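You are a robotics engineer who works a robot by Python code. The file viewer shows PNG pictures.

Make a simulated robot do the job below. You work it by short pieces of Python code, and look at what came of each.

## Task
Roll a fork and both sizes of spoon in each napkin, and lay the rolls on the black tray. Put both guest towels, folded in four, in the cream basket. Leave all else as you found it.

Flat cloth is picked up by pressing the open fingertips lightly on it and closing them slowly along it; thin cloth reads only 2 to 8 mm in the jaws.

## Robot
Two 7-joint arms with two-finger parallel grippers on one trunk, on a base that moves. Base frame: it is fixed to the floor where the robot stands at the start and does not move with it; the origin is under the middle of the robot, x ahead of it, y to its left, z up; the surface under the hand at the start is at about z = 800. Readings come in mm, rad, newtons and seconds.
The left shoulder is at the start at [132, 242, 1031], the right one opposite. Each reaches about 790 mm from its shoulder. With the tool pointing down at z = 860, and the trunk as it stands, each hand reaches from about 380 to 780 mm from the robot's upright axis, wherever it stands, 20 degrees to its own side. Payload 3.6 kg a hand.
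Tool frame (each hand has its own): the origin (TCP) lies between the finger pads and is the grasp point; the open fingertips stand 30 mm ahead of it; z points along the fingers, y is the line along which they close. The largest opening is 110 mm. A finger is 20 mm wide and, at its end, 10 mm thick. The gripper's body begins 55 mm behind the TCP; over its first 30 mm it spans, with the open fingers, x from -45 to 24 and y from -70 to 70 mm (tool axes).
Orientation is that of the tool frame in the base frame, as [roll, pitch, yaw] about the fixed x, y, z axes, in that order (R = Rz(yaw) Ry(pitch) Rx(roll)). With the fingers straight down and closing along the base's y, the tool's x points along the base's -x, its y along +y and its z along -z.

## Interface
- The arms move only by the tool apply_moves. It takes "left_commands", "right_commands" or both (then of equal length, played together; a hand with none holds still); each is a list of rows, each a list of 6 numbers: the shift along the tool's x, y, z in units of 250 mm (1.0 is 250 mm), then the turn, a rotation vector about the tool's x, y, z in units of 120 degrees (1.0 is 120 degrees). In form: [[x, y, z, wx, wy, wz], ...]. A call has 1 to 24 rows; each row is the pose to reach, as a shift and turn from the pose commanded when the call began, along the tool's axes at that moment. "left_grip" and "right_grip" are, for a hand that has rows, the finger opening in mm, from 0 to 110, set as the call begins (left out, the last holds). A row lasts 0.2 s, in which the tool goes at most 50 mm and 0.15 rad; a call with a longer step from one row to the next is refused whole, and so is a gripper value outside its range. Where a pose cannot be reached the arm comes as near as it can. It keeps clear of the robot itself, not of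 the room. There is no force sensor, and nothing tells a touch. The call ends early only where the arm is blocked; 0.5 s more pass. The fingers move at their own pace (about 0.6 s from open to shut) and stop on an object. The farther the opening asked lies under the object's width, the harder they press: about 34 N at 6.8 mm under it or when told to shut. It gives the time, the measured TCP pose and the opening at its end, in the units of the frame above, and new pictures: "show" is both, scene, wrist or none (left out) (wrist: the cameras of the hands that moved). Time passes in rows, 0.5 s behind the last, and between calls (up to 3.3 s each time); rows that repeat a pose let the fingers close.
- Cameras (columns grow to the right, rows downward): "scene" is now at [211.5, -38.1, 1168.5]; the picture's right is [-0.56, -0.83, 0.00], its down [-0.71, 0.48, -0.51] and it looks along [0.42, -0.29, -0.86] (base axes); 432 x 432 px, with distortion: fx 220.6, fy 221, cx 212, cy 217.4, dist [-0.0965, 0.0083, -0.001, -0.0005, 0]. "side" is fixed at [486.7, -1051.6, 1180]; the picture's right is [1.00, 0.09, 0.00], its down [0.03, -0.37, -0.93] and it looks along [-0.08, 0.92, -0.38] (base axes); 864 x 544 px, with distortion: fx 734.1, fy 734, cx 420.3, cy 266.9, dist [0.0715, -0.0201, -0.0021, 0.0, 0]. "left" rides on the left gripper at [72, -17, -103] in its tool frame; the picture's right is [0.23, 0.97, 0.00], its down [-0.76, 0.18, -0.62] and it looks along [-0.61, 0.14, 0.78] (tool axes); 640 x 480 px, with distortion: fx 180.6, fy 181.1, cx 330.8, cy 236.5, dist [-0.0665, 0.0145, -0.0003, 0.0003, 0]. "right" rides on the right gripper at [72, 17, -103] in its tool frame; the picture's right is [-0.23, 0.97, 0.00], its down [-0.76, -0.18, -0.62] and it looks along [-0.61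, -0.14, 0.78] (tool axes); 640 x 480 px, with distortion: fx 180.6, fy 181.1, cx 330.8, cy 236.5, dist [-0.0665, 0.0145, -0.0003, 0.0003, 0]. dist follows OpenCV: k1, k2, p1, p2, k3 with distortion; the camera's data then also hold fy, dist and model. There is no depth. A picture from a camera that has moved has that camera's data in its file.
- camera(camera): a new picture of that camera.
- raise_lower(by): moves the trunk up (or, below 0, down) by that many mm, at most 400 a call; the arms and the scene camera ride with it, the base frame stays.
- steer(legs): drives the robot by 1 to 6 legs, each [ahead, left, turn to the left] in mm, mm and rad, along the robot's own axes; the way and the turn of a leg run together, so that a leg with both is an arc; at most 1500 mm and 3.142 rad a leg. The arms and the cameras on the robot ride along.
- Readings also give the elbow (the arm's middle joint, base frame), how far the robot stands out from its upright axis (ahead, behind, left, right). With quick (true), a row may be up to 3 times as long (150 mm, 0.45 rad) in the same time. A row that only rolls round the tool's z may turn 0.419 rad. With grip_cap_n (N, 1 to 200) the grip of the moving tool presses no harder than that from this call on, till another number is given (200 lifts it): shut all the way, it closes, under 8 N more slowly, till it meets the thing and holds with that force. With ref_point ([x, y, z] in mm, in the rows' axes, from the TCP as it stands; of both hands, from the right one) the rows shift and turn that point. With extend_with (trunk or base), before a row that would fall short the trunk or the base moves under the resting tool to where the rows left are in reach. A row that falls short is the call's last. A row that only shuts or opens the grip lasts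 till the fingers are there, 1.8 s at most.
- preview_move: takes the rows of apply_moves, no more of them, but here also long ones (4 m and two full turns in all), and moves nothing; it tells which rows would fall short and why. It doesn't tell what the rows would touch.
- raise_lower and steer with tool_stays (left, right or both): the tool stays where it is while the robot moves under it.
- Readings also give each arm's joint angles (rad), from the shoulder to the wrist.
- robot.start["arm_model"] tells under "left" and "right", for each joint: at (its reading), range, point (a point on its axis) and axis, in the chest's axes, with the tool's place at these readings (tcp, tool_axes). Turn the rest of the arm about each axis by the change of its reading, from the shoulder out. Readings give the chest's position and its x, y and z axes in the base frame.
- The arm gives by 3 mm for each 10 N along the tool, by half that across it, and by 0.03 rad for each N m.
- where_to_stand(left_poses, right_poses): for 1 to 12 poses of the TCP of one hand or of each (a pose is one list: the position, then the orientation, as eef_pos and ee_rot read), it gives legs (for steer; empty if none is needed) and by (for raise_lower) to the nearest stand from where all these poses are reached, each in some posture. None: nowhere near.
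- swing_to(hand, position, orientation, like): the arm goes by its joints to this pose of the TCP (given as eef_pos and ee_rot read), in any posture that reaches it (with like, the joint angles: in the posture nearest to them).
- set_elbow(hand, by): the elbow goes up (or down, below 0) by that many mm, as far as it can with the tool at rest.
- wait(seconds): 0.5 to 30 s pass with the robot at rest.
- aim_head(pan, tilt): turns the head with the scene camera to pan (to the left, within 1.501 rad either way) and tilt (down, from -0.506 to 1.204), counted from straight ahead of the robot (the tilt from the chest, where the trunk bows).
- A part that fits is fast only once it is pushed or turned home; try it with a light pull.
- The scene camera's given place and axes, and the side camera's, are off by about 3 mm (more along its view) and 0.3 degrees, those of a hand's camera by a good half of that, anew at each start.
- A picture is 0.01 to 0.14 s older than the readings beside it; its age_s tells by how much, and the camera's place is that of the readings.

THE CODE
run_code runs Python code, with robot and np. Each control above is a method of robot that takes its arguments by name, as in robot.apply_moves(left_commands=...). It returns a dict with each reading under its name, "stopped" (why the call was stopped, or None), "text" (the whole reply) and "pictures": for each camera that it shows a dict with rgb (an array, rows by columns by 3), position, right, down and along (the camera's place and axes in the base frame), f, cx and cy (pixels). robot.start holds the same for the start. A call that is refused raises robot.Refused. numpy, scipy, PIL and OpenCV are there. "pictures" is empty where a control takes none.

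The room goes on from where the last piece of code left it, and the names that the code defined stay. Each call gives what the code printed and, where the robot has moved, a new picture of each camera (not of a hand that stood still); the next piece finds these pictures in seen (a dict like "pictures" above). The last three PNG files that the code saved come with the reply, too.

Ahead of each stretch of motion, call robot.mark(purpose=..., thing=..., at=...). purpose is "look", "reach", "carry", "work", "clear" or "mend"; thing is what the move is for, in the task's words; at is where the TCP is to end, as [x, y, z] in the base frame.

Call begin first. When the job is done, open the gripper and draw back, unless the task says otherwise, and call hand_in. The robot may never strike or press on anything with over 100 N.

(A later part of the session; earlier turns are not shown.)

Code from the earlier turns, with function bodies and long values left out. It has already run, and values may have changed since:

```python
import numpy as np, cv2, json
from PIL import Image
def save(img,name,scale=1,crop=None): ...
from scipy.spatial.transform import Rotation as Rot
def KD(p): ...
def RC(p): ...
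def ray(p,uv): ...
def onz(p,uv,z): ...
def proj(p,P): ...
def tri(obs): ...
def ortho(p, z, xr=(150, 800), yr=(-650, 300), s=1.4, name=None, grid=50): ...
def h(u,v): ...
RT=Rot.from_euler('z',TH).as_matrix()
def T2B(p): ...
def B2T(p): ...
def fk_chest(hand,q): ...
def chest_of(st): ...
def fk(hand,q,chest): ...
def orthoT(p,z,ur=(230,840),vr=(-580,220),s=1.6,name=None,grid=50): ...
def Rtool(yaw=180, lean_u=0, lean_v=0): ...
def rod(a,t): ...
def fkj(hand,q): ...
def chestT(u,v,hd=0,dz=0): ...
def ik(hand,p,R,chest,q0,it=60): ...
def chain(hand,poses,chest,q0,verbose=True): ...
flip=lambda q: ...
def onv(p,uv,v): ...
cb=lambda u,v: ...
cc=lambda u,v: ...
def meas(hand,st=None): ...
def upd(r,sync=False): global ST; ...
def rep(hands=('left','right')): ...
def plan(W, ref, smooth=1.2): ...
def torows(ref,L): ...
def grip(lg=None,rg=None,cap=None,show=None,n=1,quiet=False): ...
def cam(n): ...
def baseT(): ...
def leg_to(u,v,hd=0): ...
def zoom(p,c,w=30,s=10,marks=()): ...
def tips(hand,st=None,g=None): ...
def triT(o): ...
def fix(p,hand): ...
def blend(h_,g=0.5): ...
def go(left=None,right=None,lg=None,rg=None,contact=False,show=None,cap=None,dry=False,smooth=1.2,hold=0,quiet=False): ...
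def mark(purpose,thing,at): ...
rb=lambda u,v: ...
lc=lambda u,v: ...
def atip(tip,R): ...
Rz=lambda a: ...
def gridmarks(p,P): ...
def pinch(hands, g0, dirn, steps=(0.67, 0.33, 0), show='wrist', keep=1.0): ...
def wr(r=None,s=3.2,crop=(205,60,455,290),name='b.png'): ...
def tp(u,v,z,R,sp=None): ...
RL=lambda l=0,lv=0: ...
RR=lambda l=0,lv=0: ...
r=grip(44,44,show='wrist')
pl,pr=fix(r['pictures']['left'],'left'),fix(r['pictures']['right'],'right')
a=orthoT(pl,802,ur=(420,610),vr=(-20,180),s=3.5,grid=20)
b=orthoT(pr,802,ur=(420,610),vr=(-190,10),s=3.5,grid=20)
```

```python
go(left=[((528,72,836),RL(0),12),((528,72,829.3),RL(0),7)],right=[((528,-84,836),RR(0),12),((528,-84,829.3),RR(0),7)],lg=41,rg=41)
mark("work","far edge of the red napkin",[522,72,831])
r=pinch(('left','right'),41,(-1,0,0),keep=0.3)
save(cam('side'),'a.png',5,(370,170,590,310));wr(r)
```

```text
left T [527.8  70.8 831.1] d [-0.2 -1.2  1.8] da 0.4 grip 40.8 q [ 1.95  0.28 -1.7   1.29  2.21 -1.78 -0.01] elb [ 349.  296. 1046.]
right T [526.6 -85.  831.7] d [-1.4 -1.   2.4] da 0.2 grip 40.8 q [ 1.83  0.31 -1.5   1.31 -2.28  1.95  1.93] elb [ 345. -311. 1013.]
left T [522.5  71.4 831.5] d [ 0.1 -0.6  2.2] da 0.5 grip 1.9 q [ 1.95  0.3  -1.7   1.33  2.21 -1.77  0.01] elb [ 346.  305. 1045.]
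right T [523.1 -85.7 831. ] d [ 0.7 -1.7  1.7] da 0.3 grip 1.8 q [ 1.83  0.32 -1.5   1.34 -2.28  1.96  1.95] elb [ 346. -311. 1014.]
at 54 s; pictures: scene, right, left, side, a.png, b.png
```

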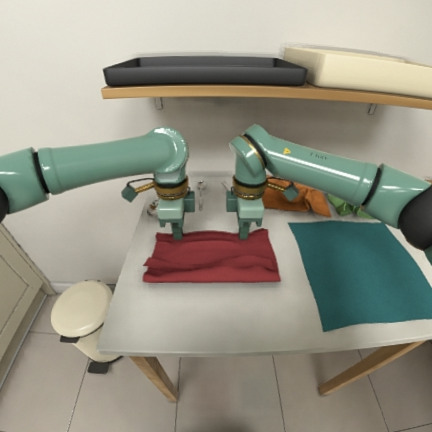

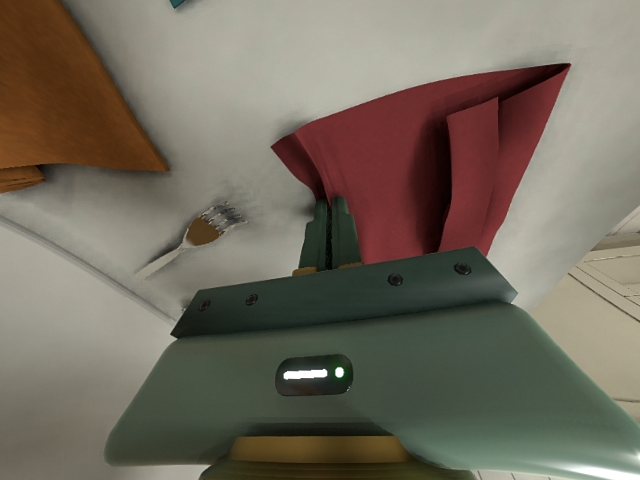

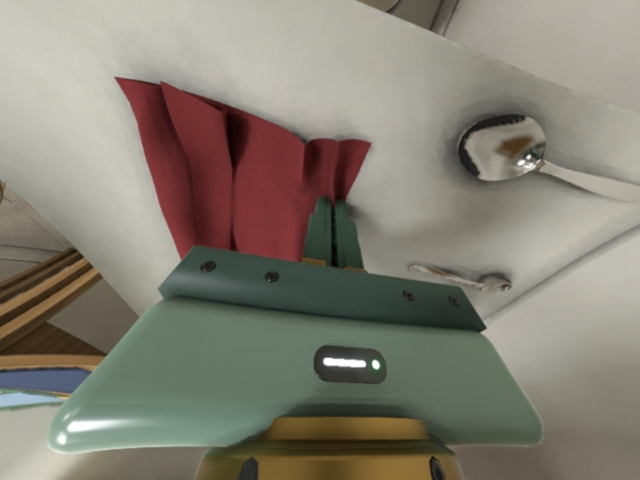

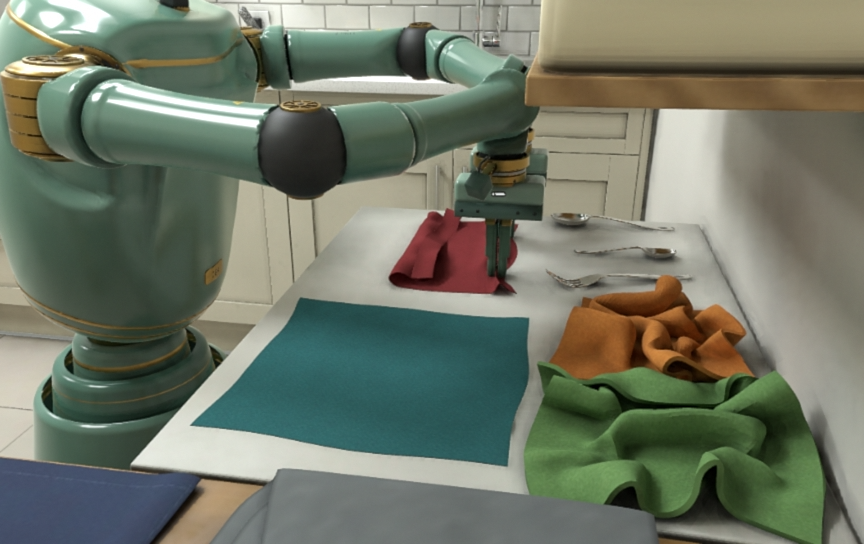

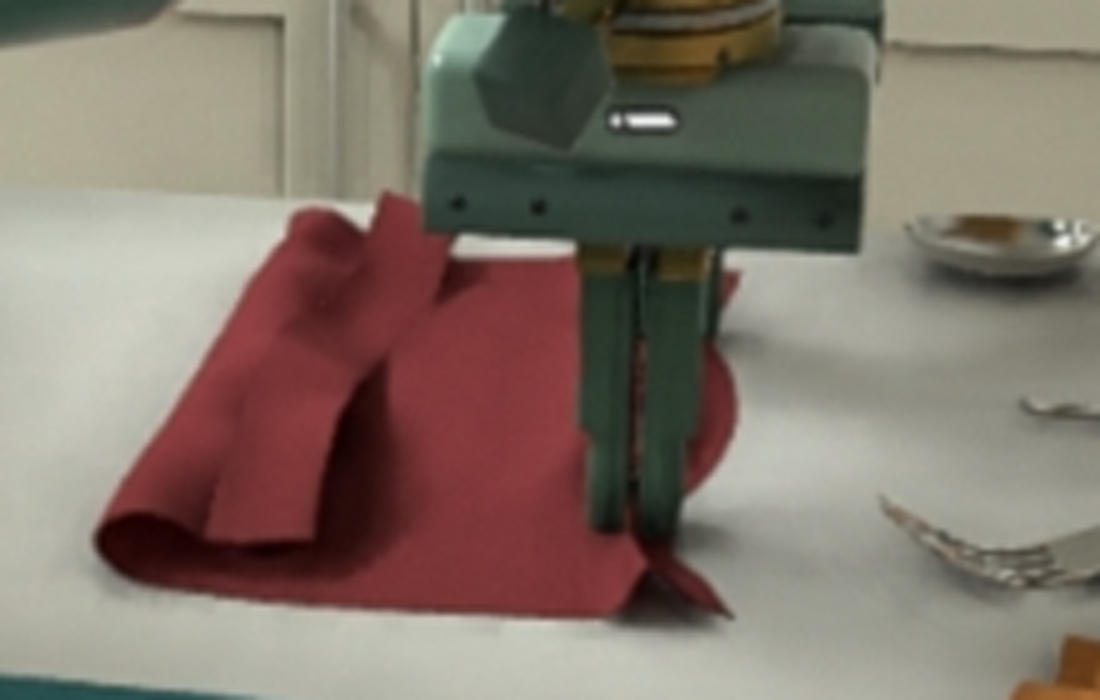

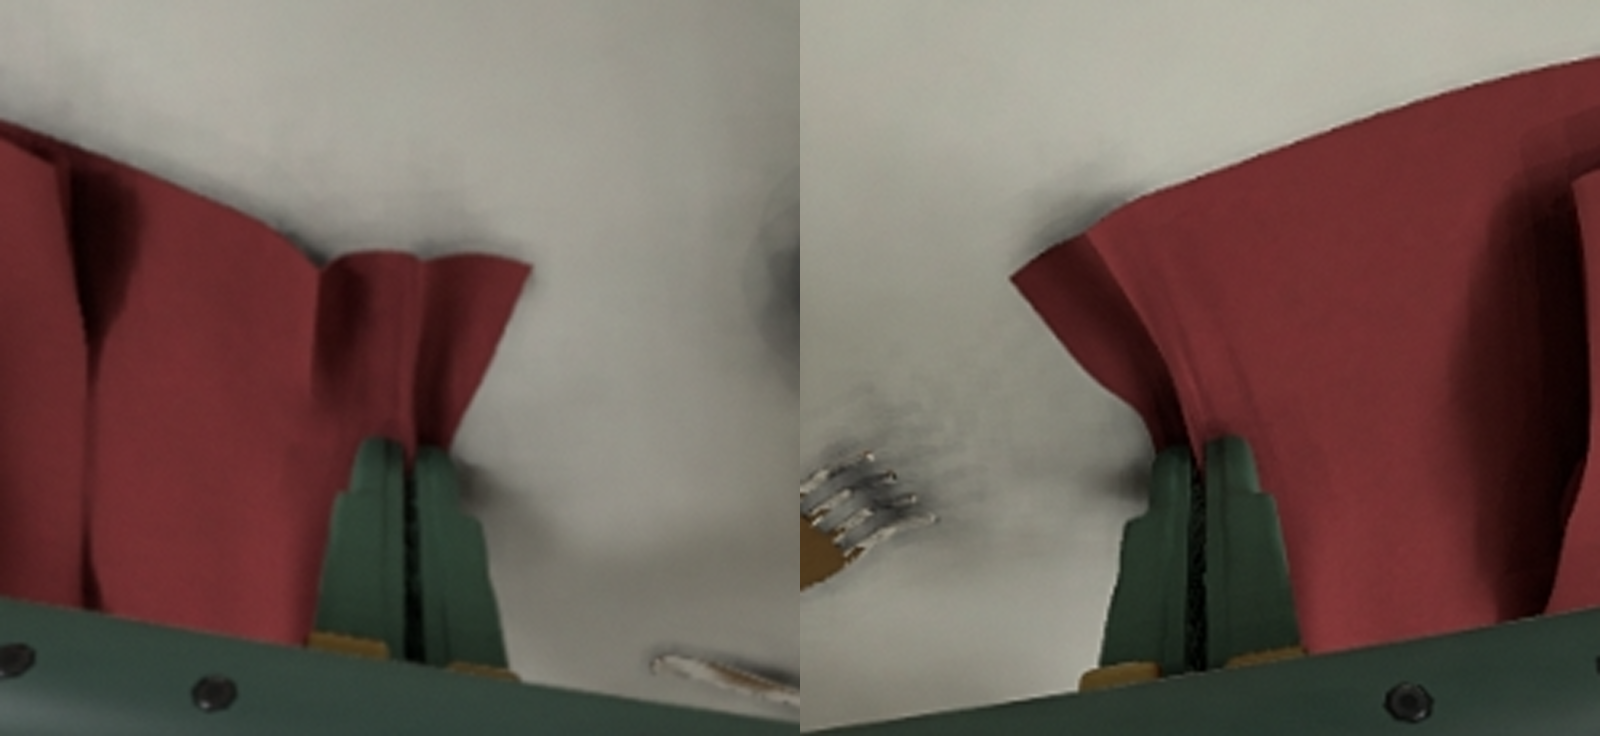

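```python
mark("work","red napkin round the cutlery",[350,72,845])
path=[(515,838,4),(490,873,10),(447,896,16),(402,888,21),(372,856,25),(362,822,28)]
r=go(left=[tp(u,72,z,RL(l),22) for u,z,l in path],right=[tp(u,-84,z,RR(l),22) for u,z,l in path],show='wrist')
save(cam('side'),'a.png',5,(310,170,530,310));wr(r,s=2.6,crop=(180,60,480,290));save(cam('scene'),'c.png',6,(125,225,305,335))
```

```text
left T [346.2  73.5 847.6] d [-1.7  1.5 -0.9] da 0.5 grip 1.9 q [ 2.19  0.41 -1.89  2.4   1.69 -1.73  1.01] elb [ 327.  342. 1110.]
right T [347.2 -83.2 848.3] d [-0.7  0.8 -0.2] da 0.4 grip 1.8 q [ 1.87  0.48 -1.62  2.41 -2.8   2.12  2.74] elb [ 328. -360. 1024.]
at 57 s; pictures: scene, right, left, side, a.png, b.png, c.png
```

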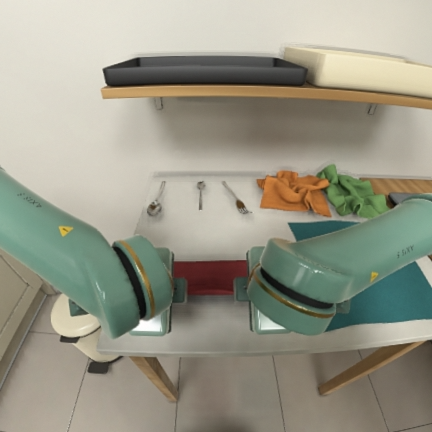

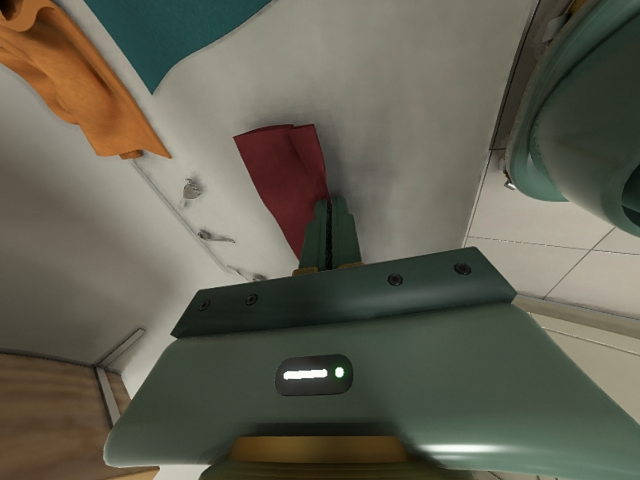

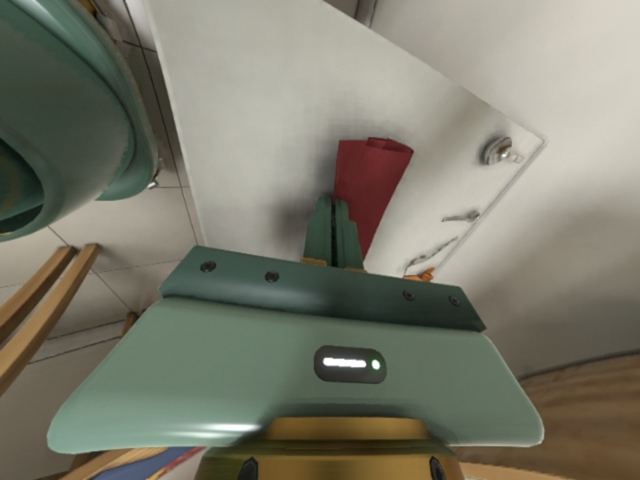

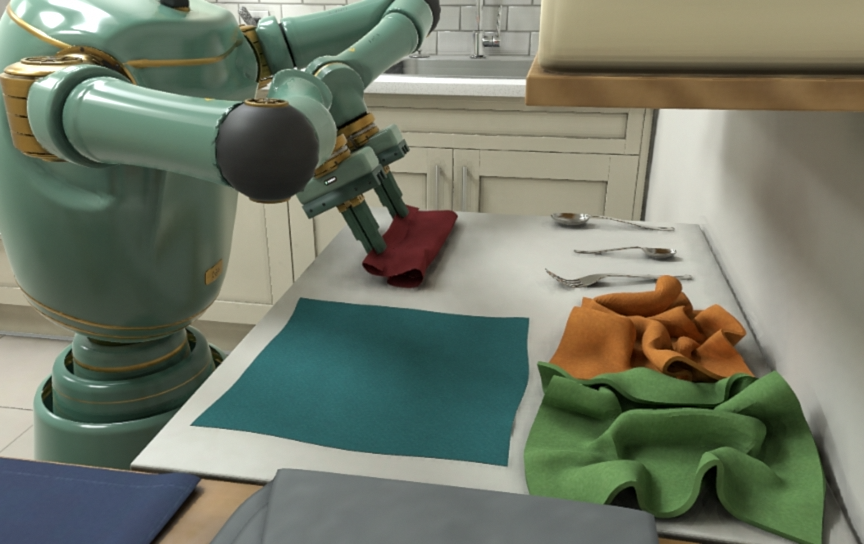

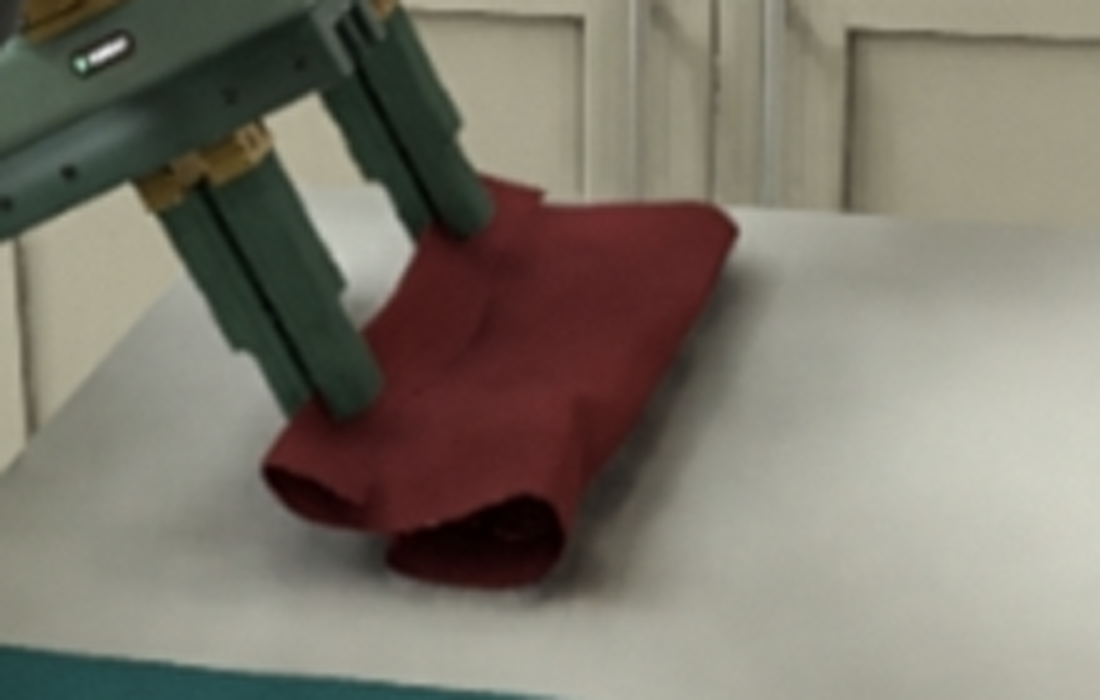

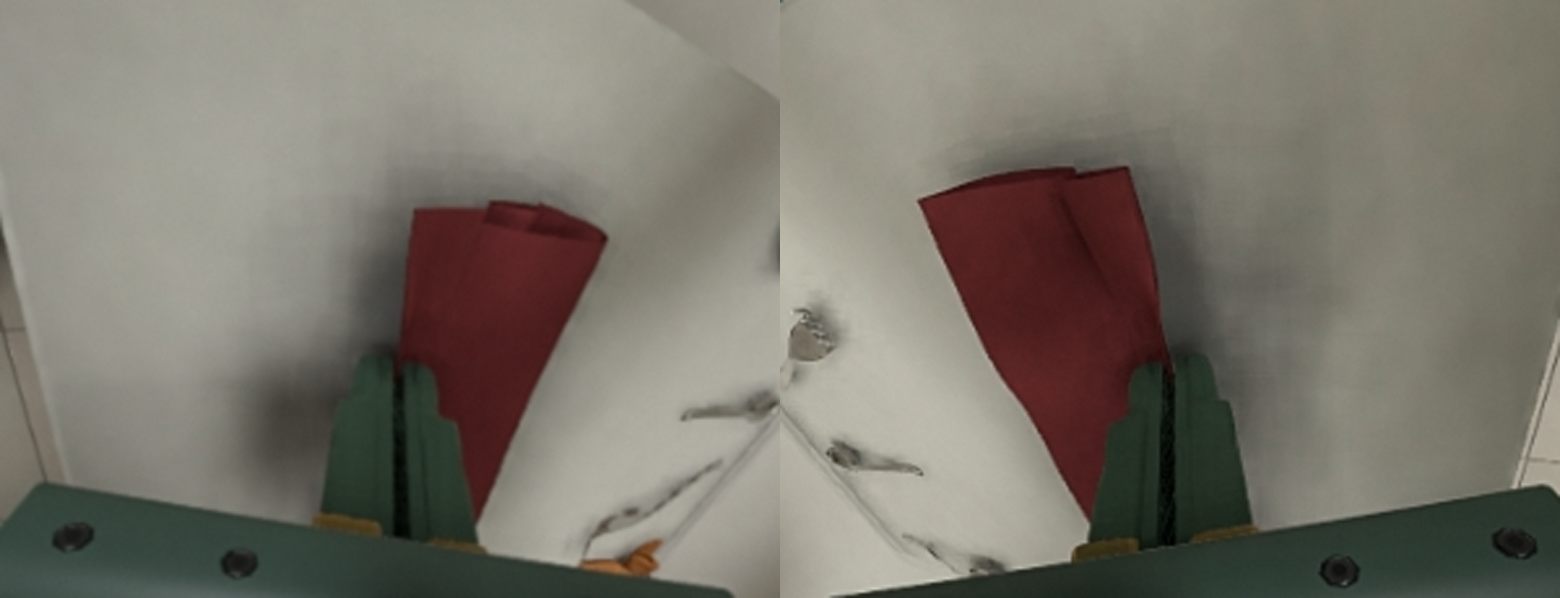

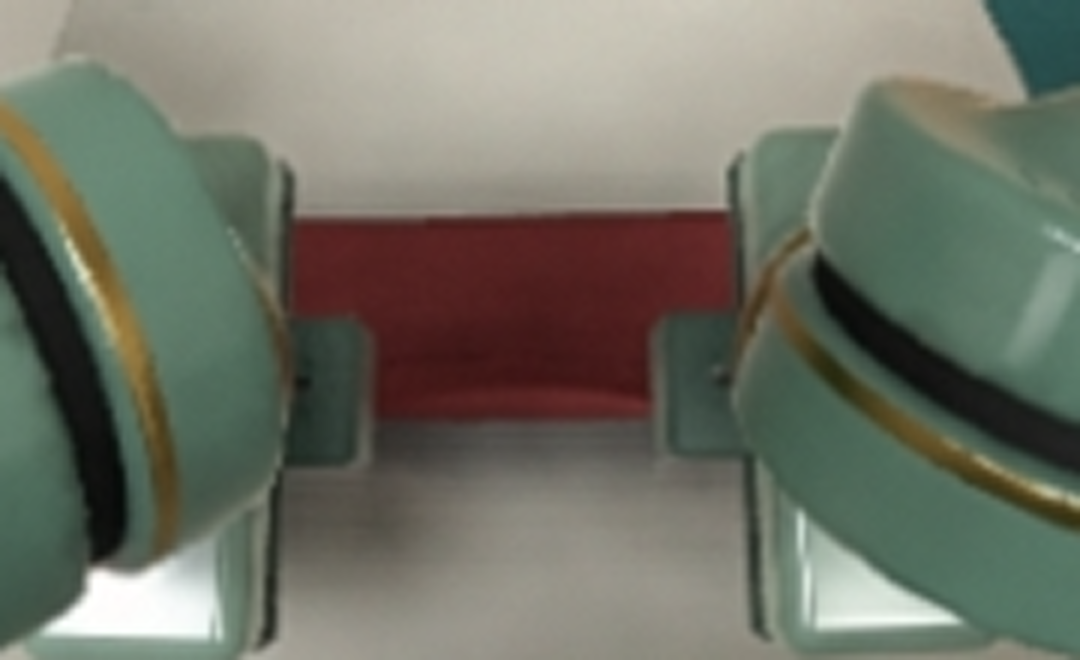

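```python
mark("clear","red napkin",[345,72,870])
go(left=[tp(364,72,811,RL(28),10)],right=[tp(364,-84,811,RR(28),10)],quiet=True)
grip(lg=22,rg=22,quiet=True)
r=go(left=[tp(356,72,838,RL(16),15),tp(362,72,858,RL(4),25)],right=[tp(356,-84,838,RR(16),15),tp(362,-84,858,RR(4),25)],show='wrist')
save(cam('side'),'a.png',5,(310,170,530,310));wr(r,s=2.6,crop=(180,60,480,290));save(cam('scene'),'c.png',6,(125,225,305,335))
```

```text
left T [359.3  71.2 886.5] d [-0.7 -0.8 -1.4] da 0.1 grip 22.0 q [ 2.22  0.47 -1.76  2.09  2.25 -1.68  0.52] elb [ 318.  356. 1122.]
right T [359.1 -83.2 888.9] d [-0.8  0.8  1. ] da 0.4 grip 22.0 q [ 1.87  0.51 -1.39  2.11 -2.31  2.14  2.42] elb [ 329. -369. 1030.]
at 60 s; pictures: scene, right, left, side, a.png, b.png, c.png
```

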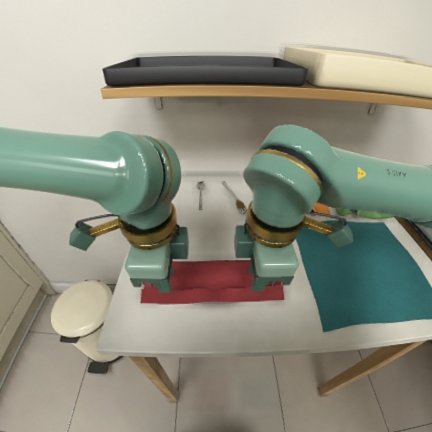

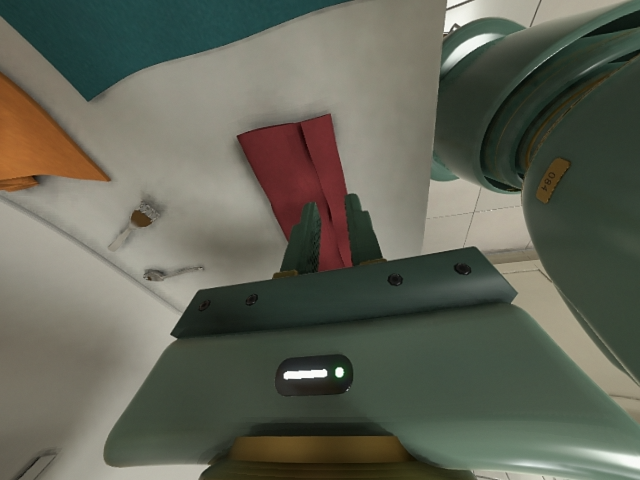

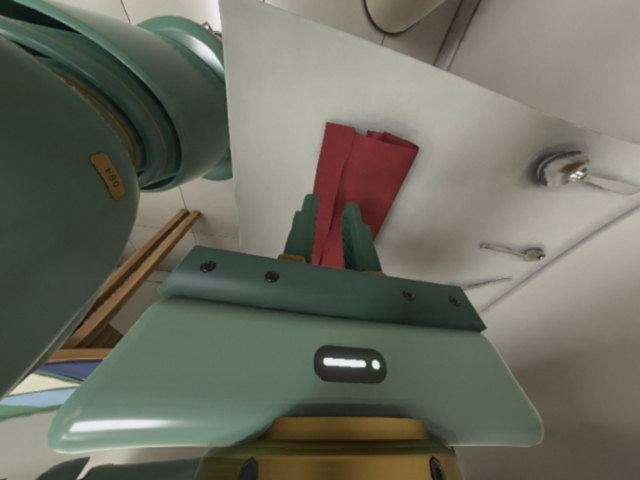

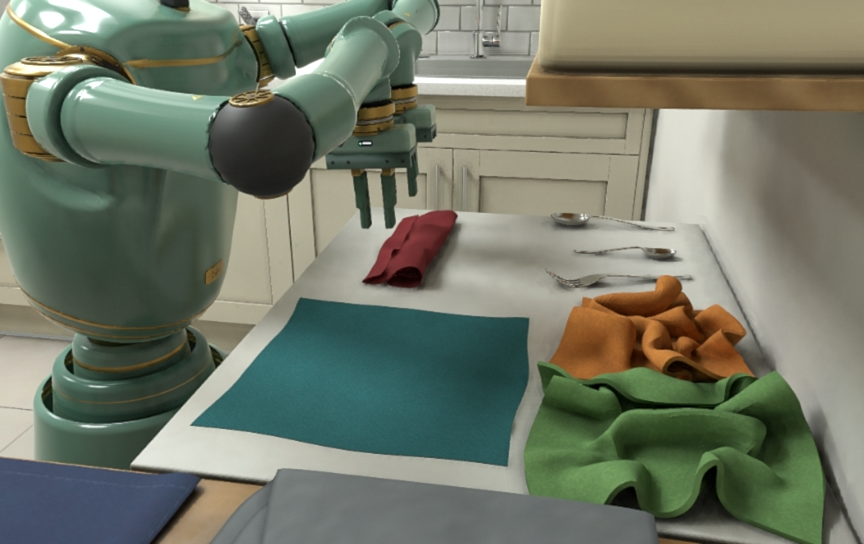

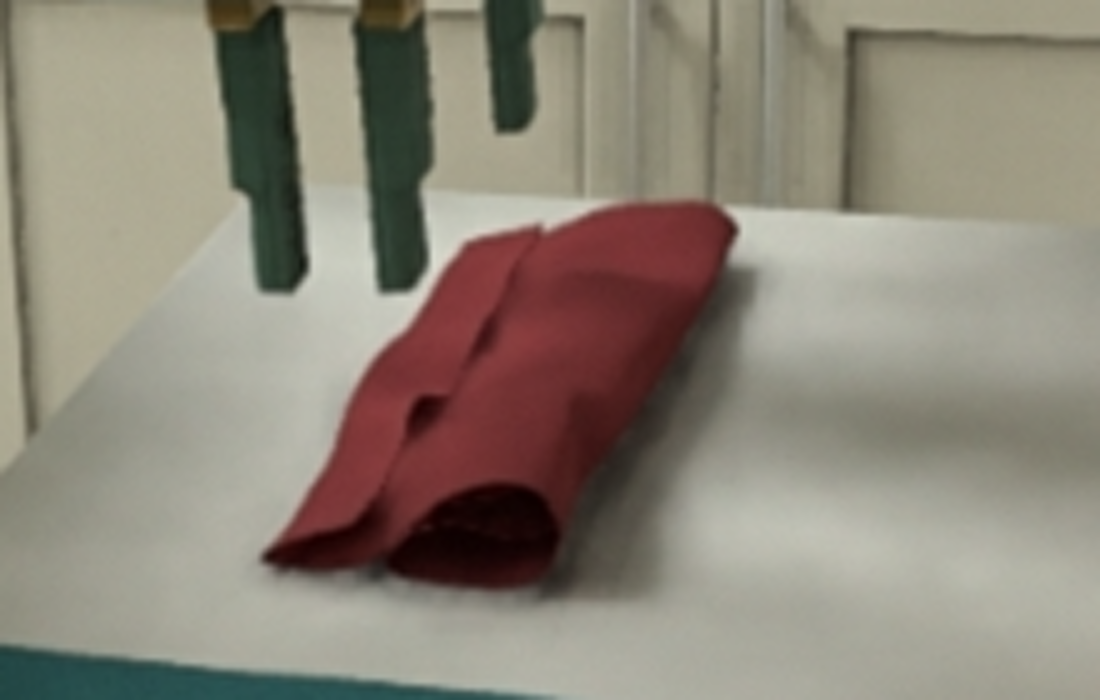

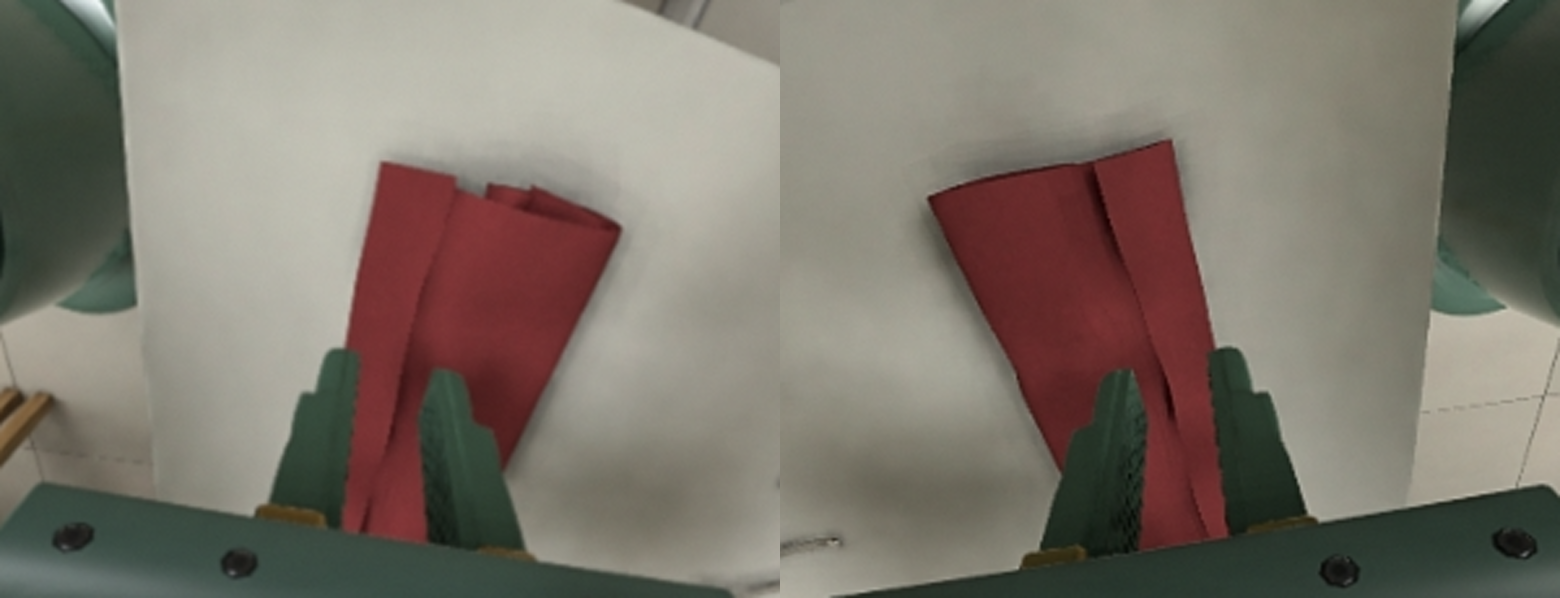

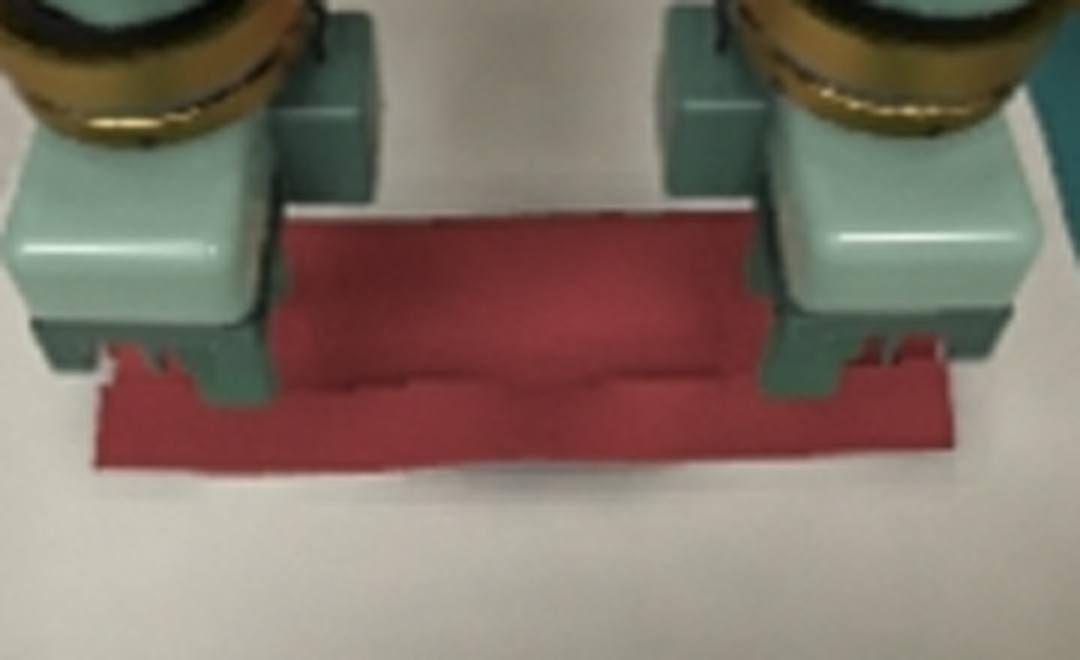

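```python
pl,pr=fix(seen['left'],'left'),fix(seen['right'],'right')
a=orthoT(pl,814,ur=(320,470),vr=(-20,160),s=4,grid=20);b=orthoT(pr,814,ur=(320,470),vr=(-170,10),s=4,grid=20)
Image.fromarray(np.hstack([a,b])).save('b.png')
scn=seen['scene'];save(scn,'a.png',4.5,(90,35,432,125))
def poseB(p,R): return [float(x) for x in np.r_[T2B(p),Rot.from_matrix(RT@R).as_euler('xyz')]]
for ln in (10,25):
    Lq=[poseB(atip((u,72,z),RL(ln)),RL(ln)) for u,z in((500,1200),(765,1200),(720,1130))];Rq=[poseB(atip((u,-84,z),RR(ln)),RR(ln)) for u,z in((500,1200),(765,1200),(720,1130))]
    print(robot.where_to_stand(left_poses=Lq,right_poses=Rq)['text'])
```

```text
legs: None
by: None
legs: [[225.0, -150.0, 0.0], [0.0, 0.0, 0.262]]
by: 200.0
at 60 s; pictures: scene, side, b.png, a.png
```

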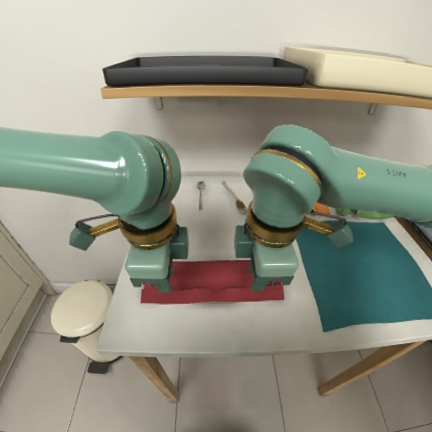

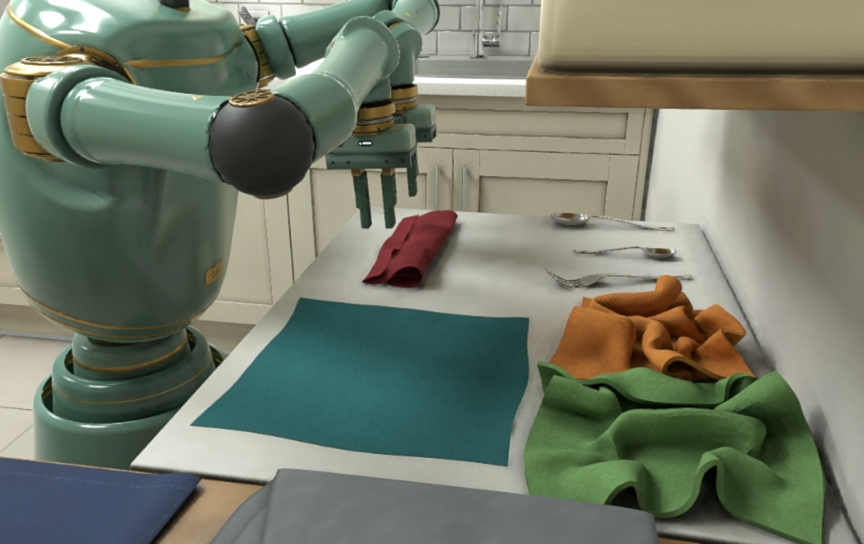

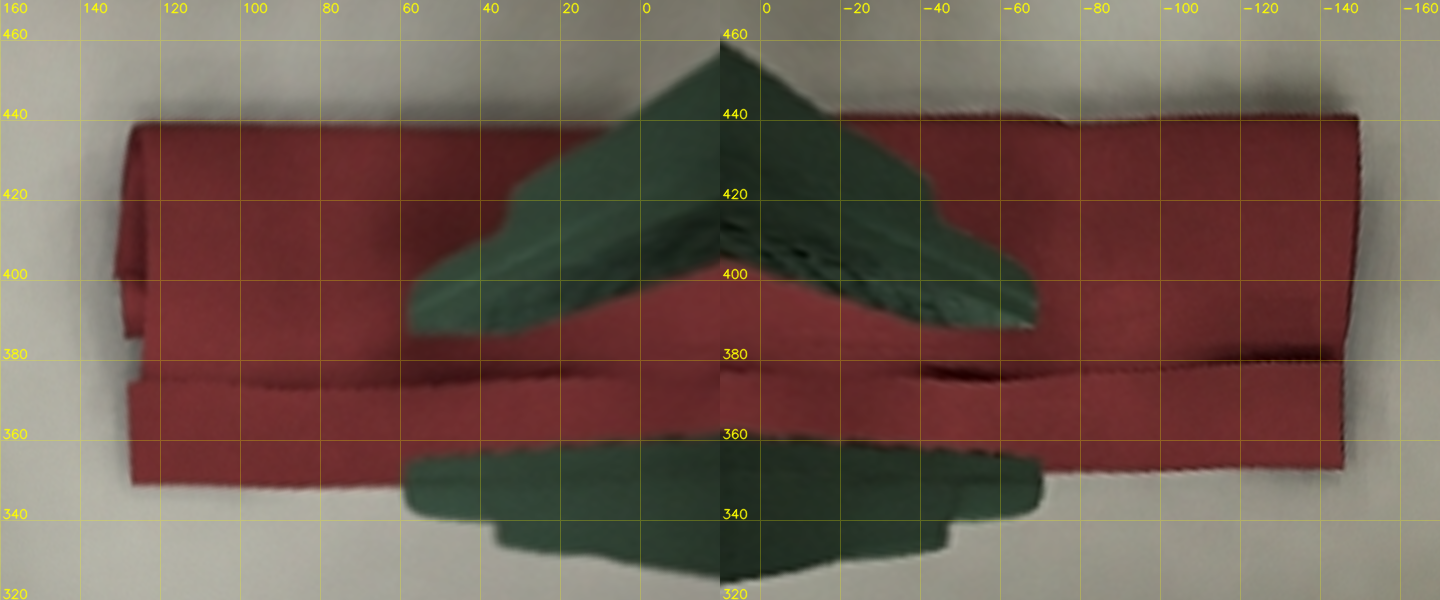

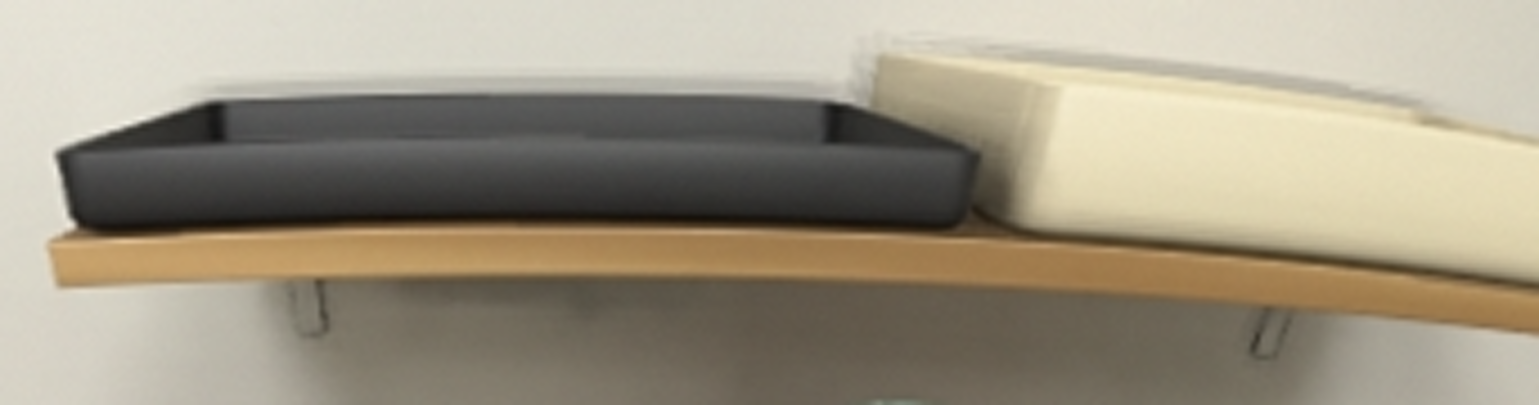

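```python
mark("reach","red roll",[417,-12,836])
r=go(left=[((395,30,890),RL(0)),((417,-12,880),RL(0),30),((417,-12,852),RL(0),20),((416,-12,836),RL(0),10)],
     right=[((345,-175,915),RR(0)),((330,-250,930),RR(0)),((325,-280,935),RR(0)),((325,-280,935),RR(0))],lg=56,show='wrist')
save(cam('side'),'a.png',5,(310,170,530,310));save(r['pictures']['left'],'b.png',3.5,(200,40,470,280));save(cam('scene'),'c.png',6,(125,225,305,335))
```

```text
left T [415.3 -11.5 837.4] d [-0.7  0.5  1.4] da 0.1 grip 55.9 q [ 2.05  0.18 -1.77  1.64  2.22 -1.66  0.37] elb [ 349.  264. 1074.]
right T [ 323.3 -278.5  935.2] d [-1.7  1.5  0.2] da 0.2 grip 22.0 q [ 2.01  1.18 -1.34  2.29 -2.12  2.26  1.9 ] elb [ 182. -523. 1055.]
at 62 s; pictures: scene, right, left, side, a.png, b.png, c.png
```

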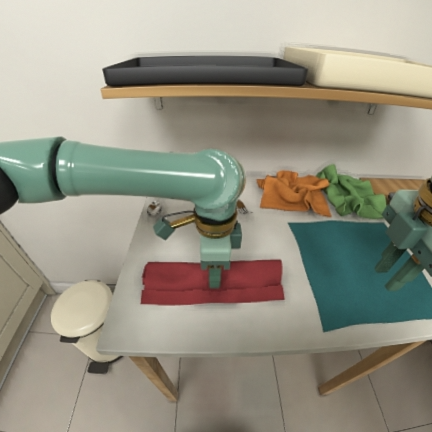

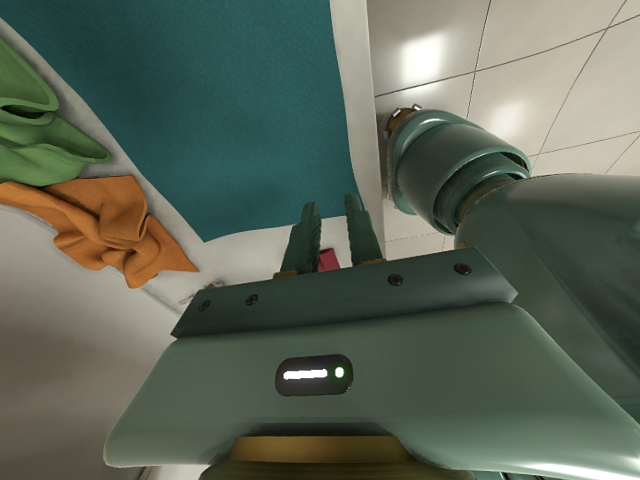

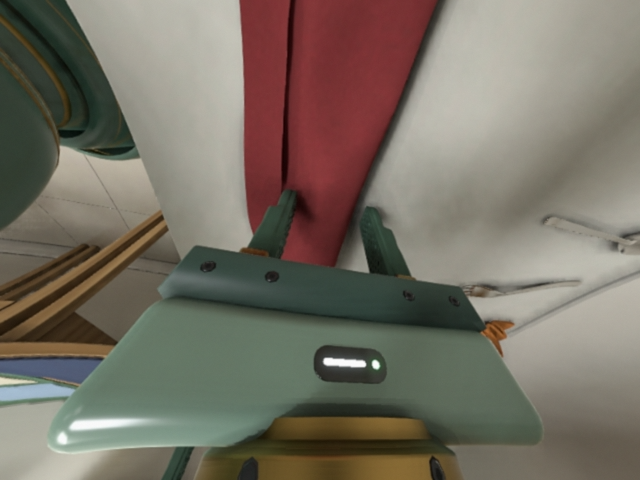

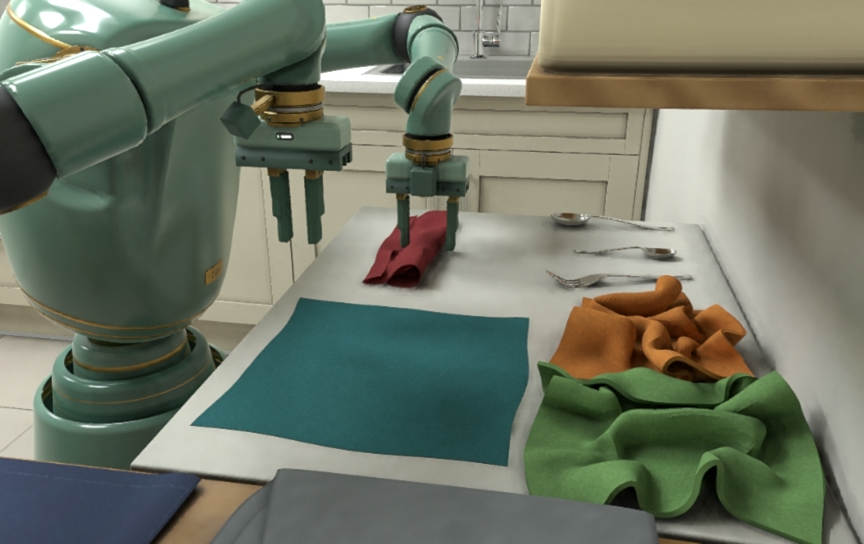

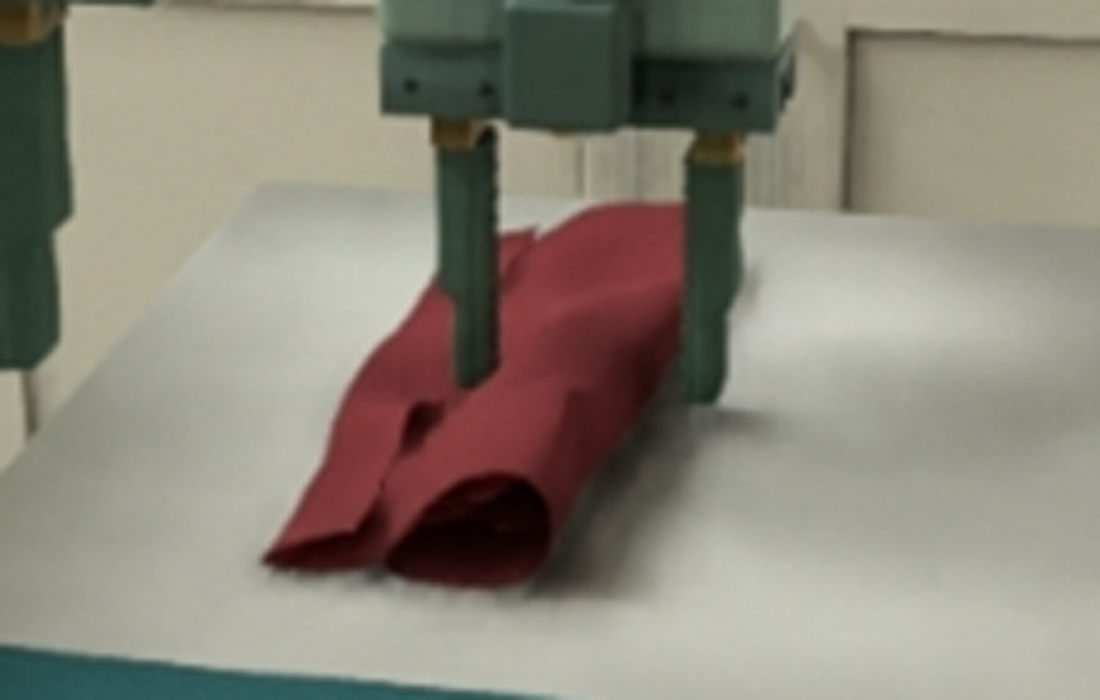

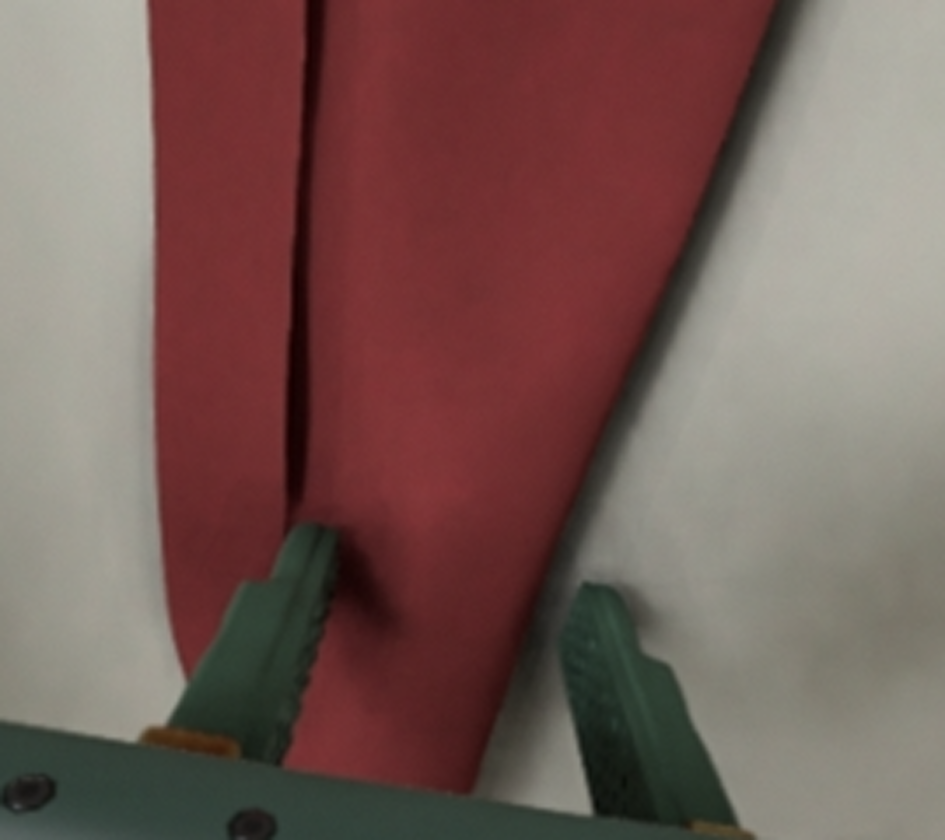

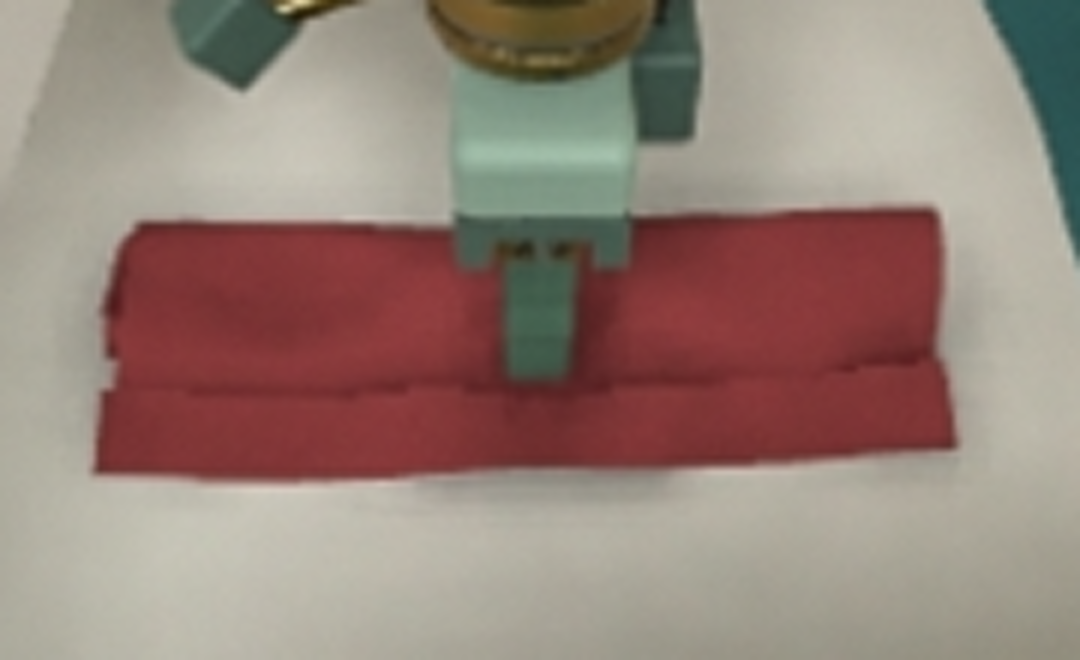

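```python
go(left=[((407,-12,834),RL(0),6)],lg=32,cap=14,smooth=0.1)
grip(lg=0,n=3)
mark("carry","red roll",[407,-12,920])
r=go(left=[((407,-12,860),RL(0),12),((407,-12,915),RL(0),22)],show='wrist')
save(cam('side'),'a.png',5,(310,150,530,310));save(r['pictures']['left'],'b.png',2.5,(160,0,510,290));save(cam('scene'),'c.png',6,(115,205,315,325))
```

```text
left T [408.8 -12.1 833.4] d [ 1.8 -0.1 -0.6] da 0.1 grip 40.0 q [ 2.05  0.18 -1.78  1.67  2.21 -1.65  0.4 ] elb [ 353.  265. 1076.]
left T [408.2 -13.3 834.1] d [ 1.2 -1.3  0.1] da 0.1 grip 11.0 q [ 2.05  0.18 -1.77  1.67  2.21 -1.66  0.4 ] elb [ 348.  270. 1076.]
left T [407.  -10.1 913.8] d [ 0.   1.9 -1.2] da 0.1 grip 7.4 q [ 2.21  0.19 -1.72  1.65  2.43 -1.77  0.4 ] elb [ 336.  272. 1125.]
at 68 s; pictures: scene, left, side, a.png, b.png, c.png
```

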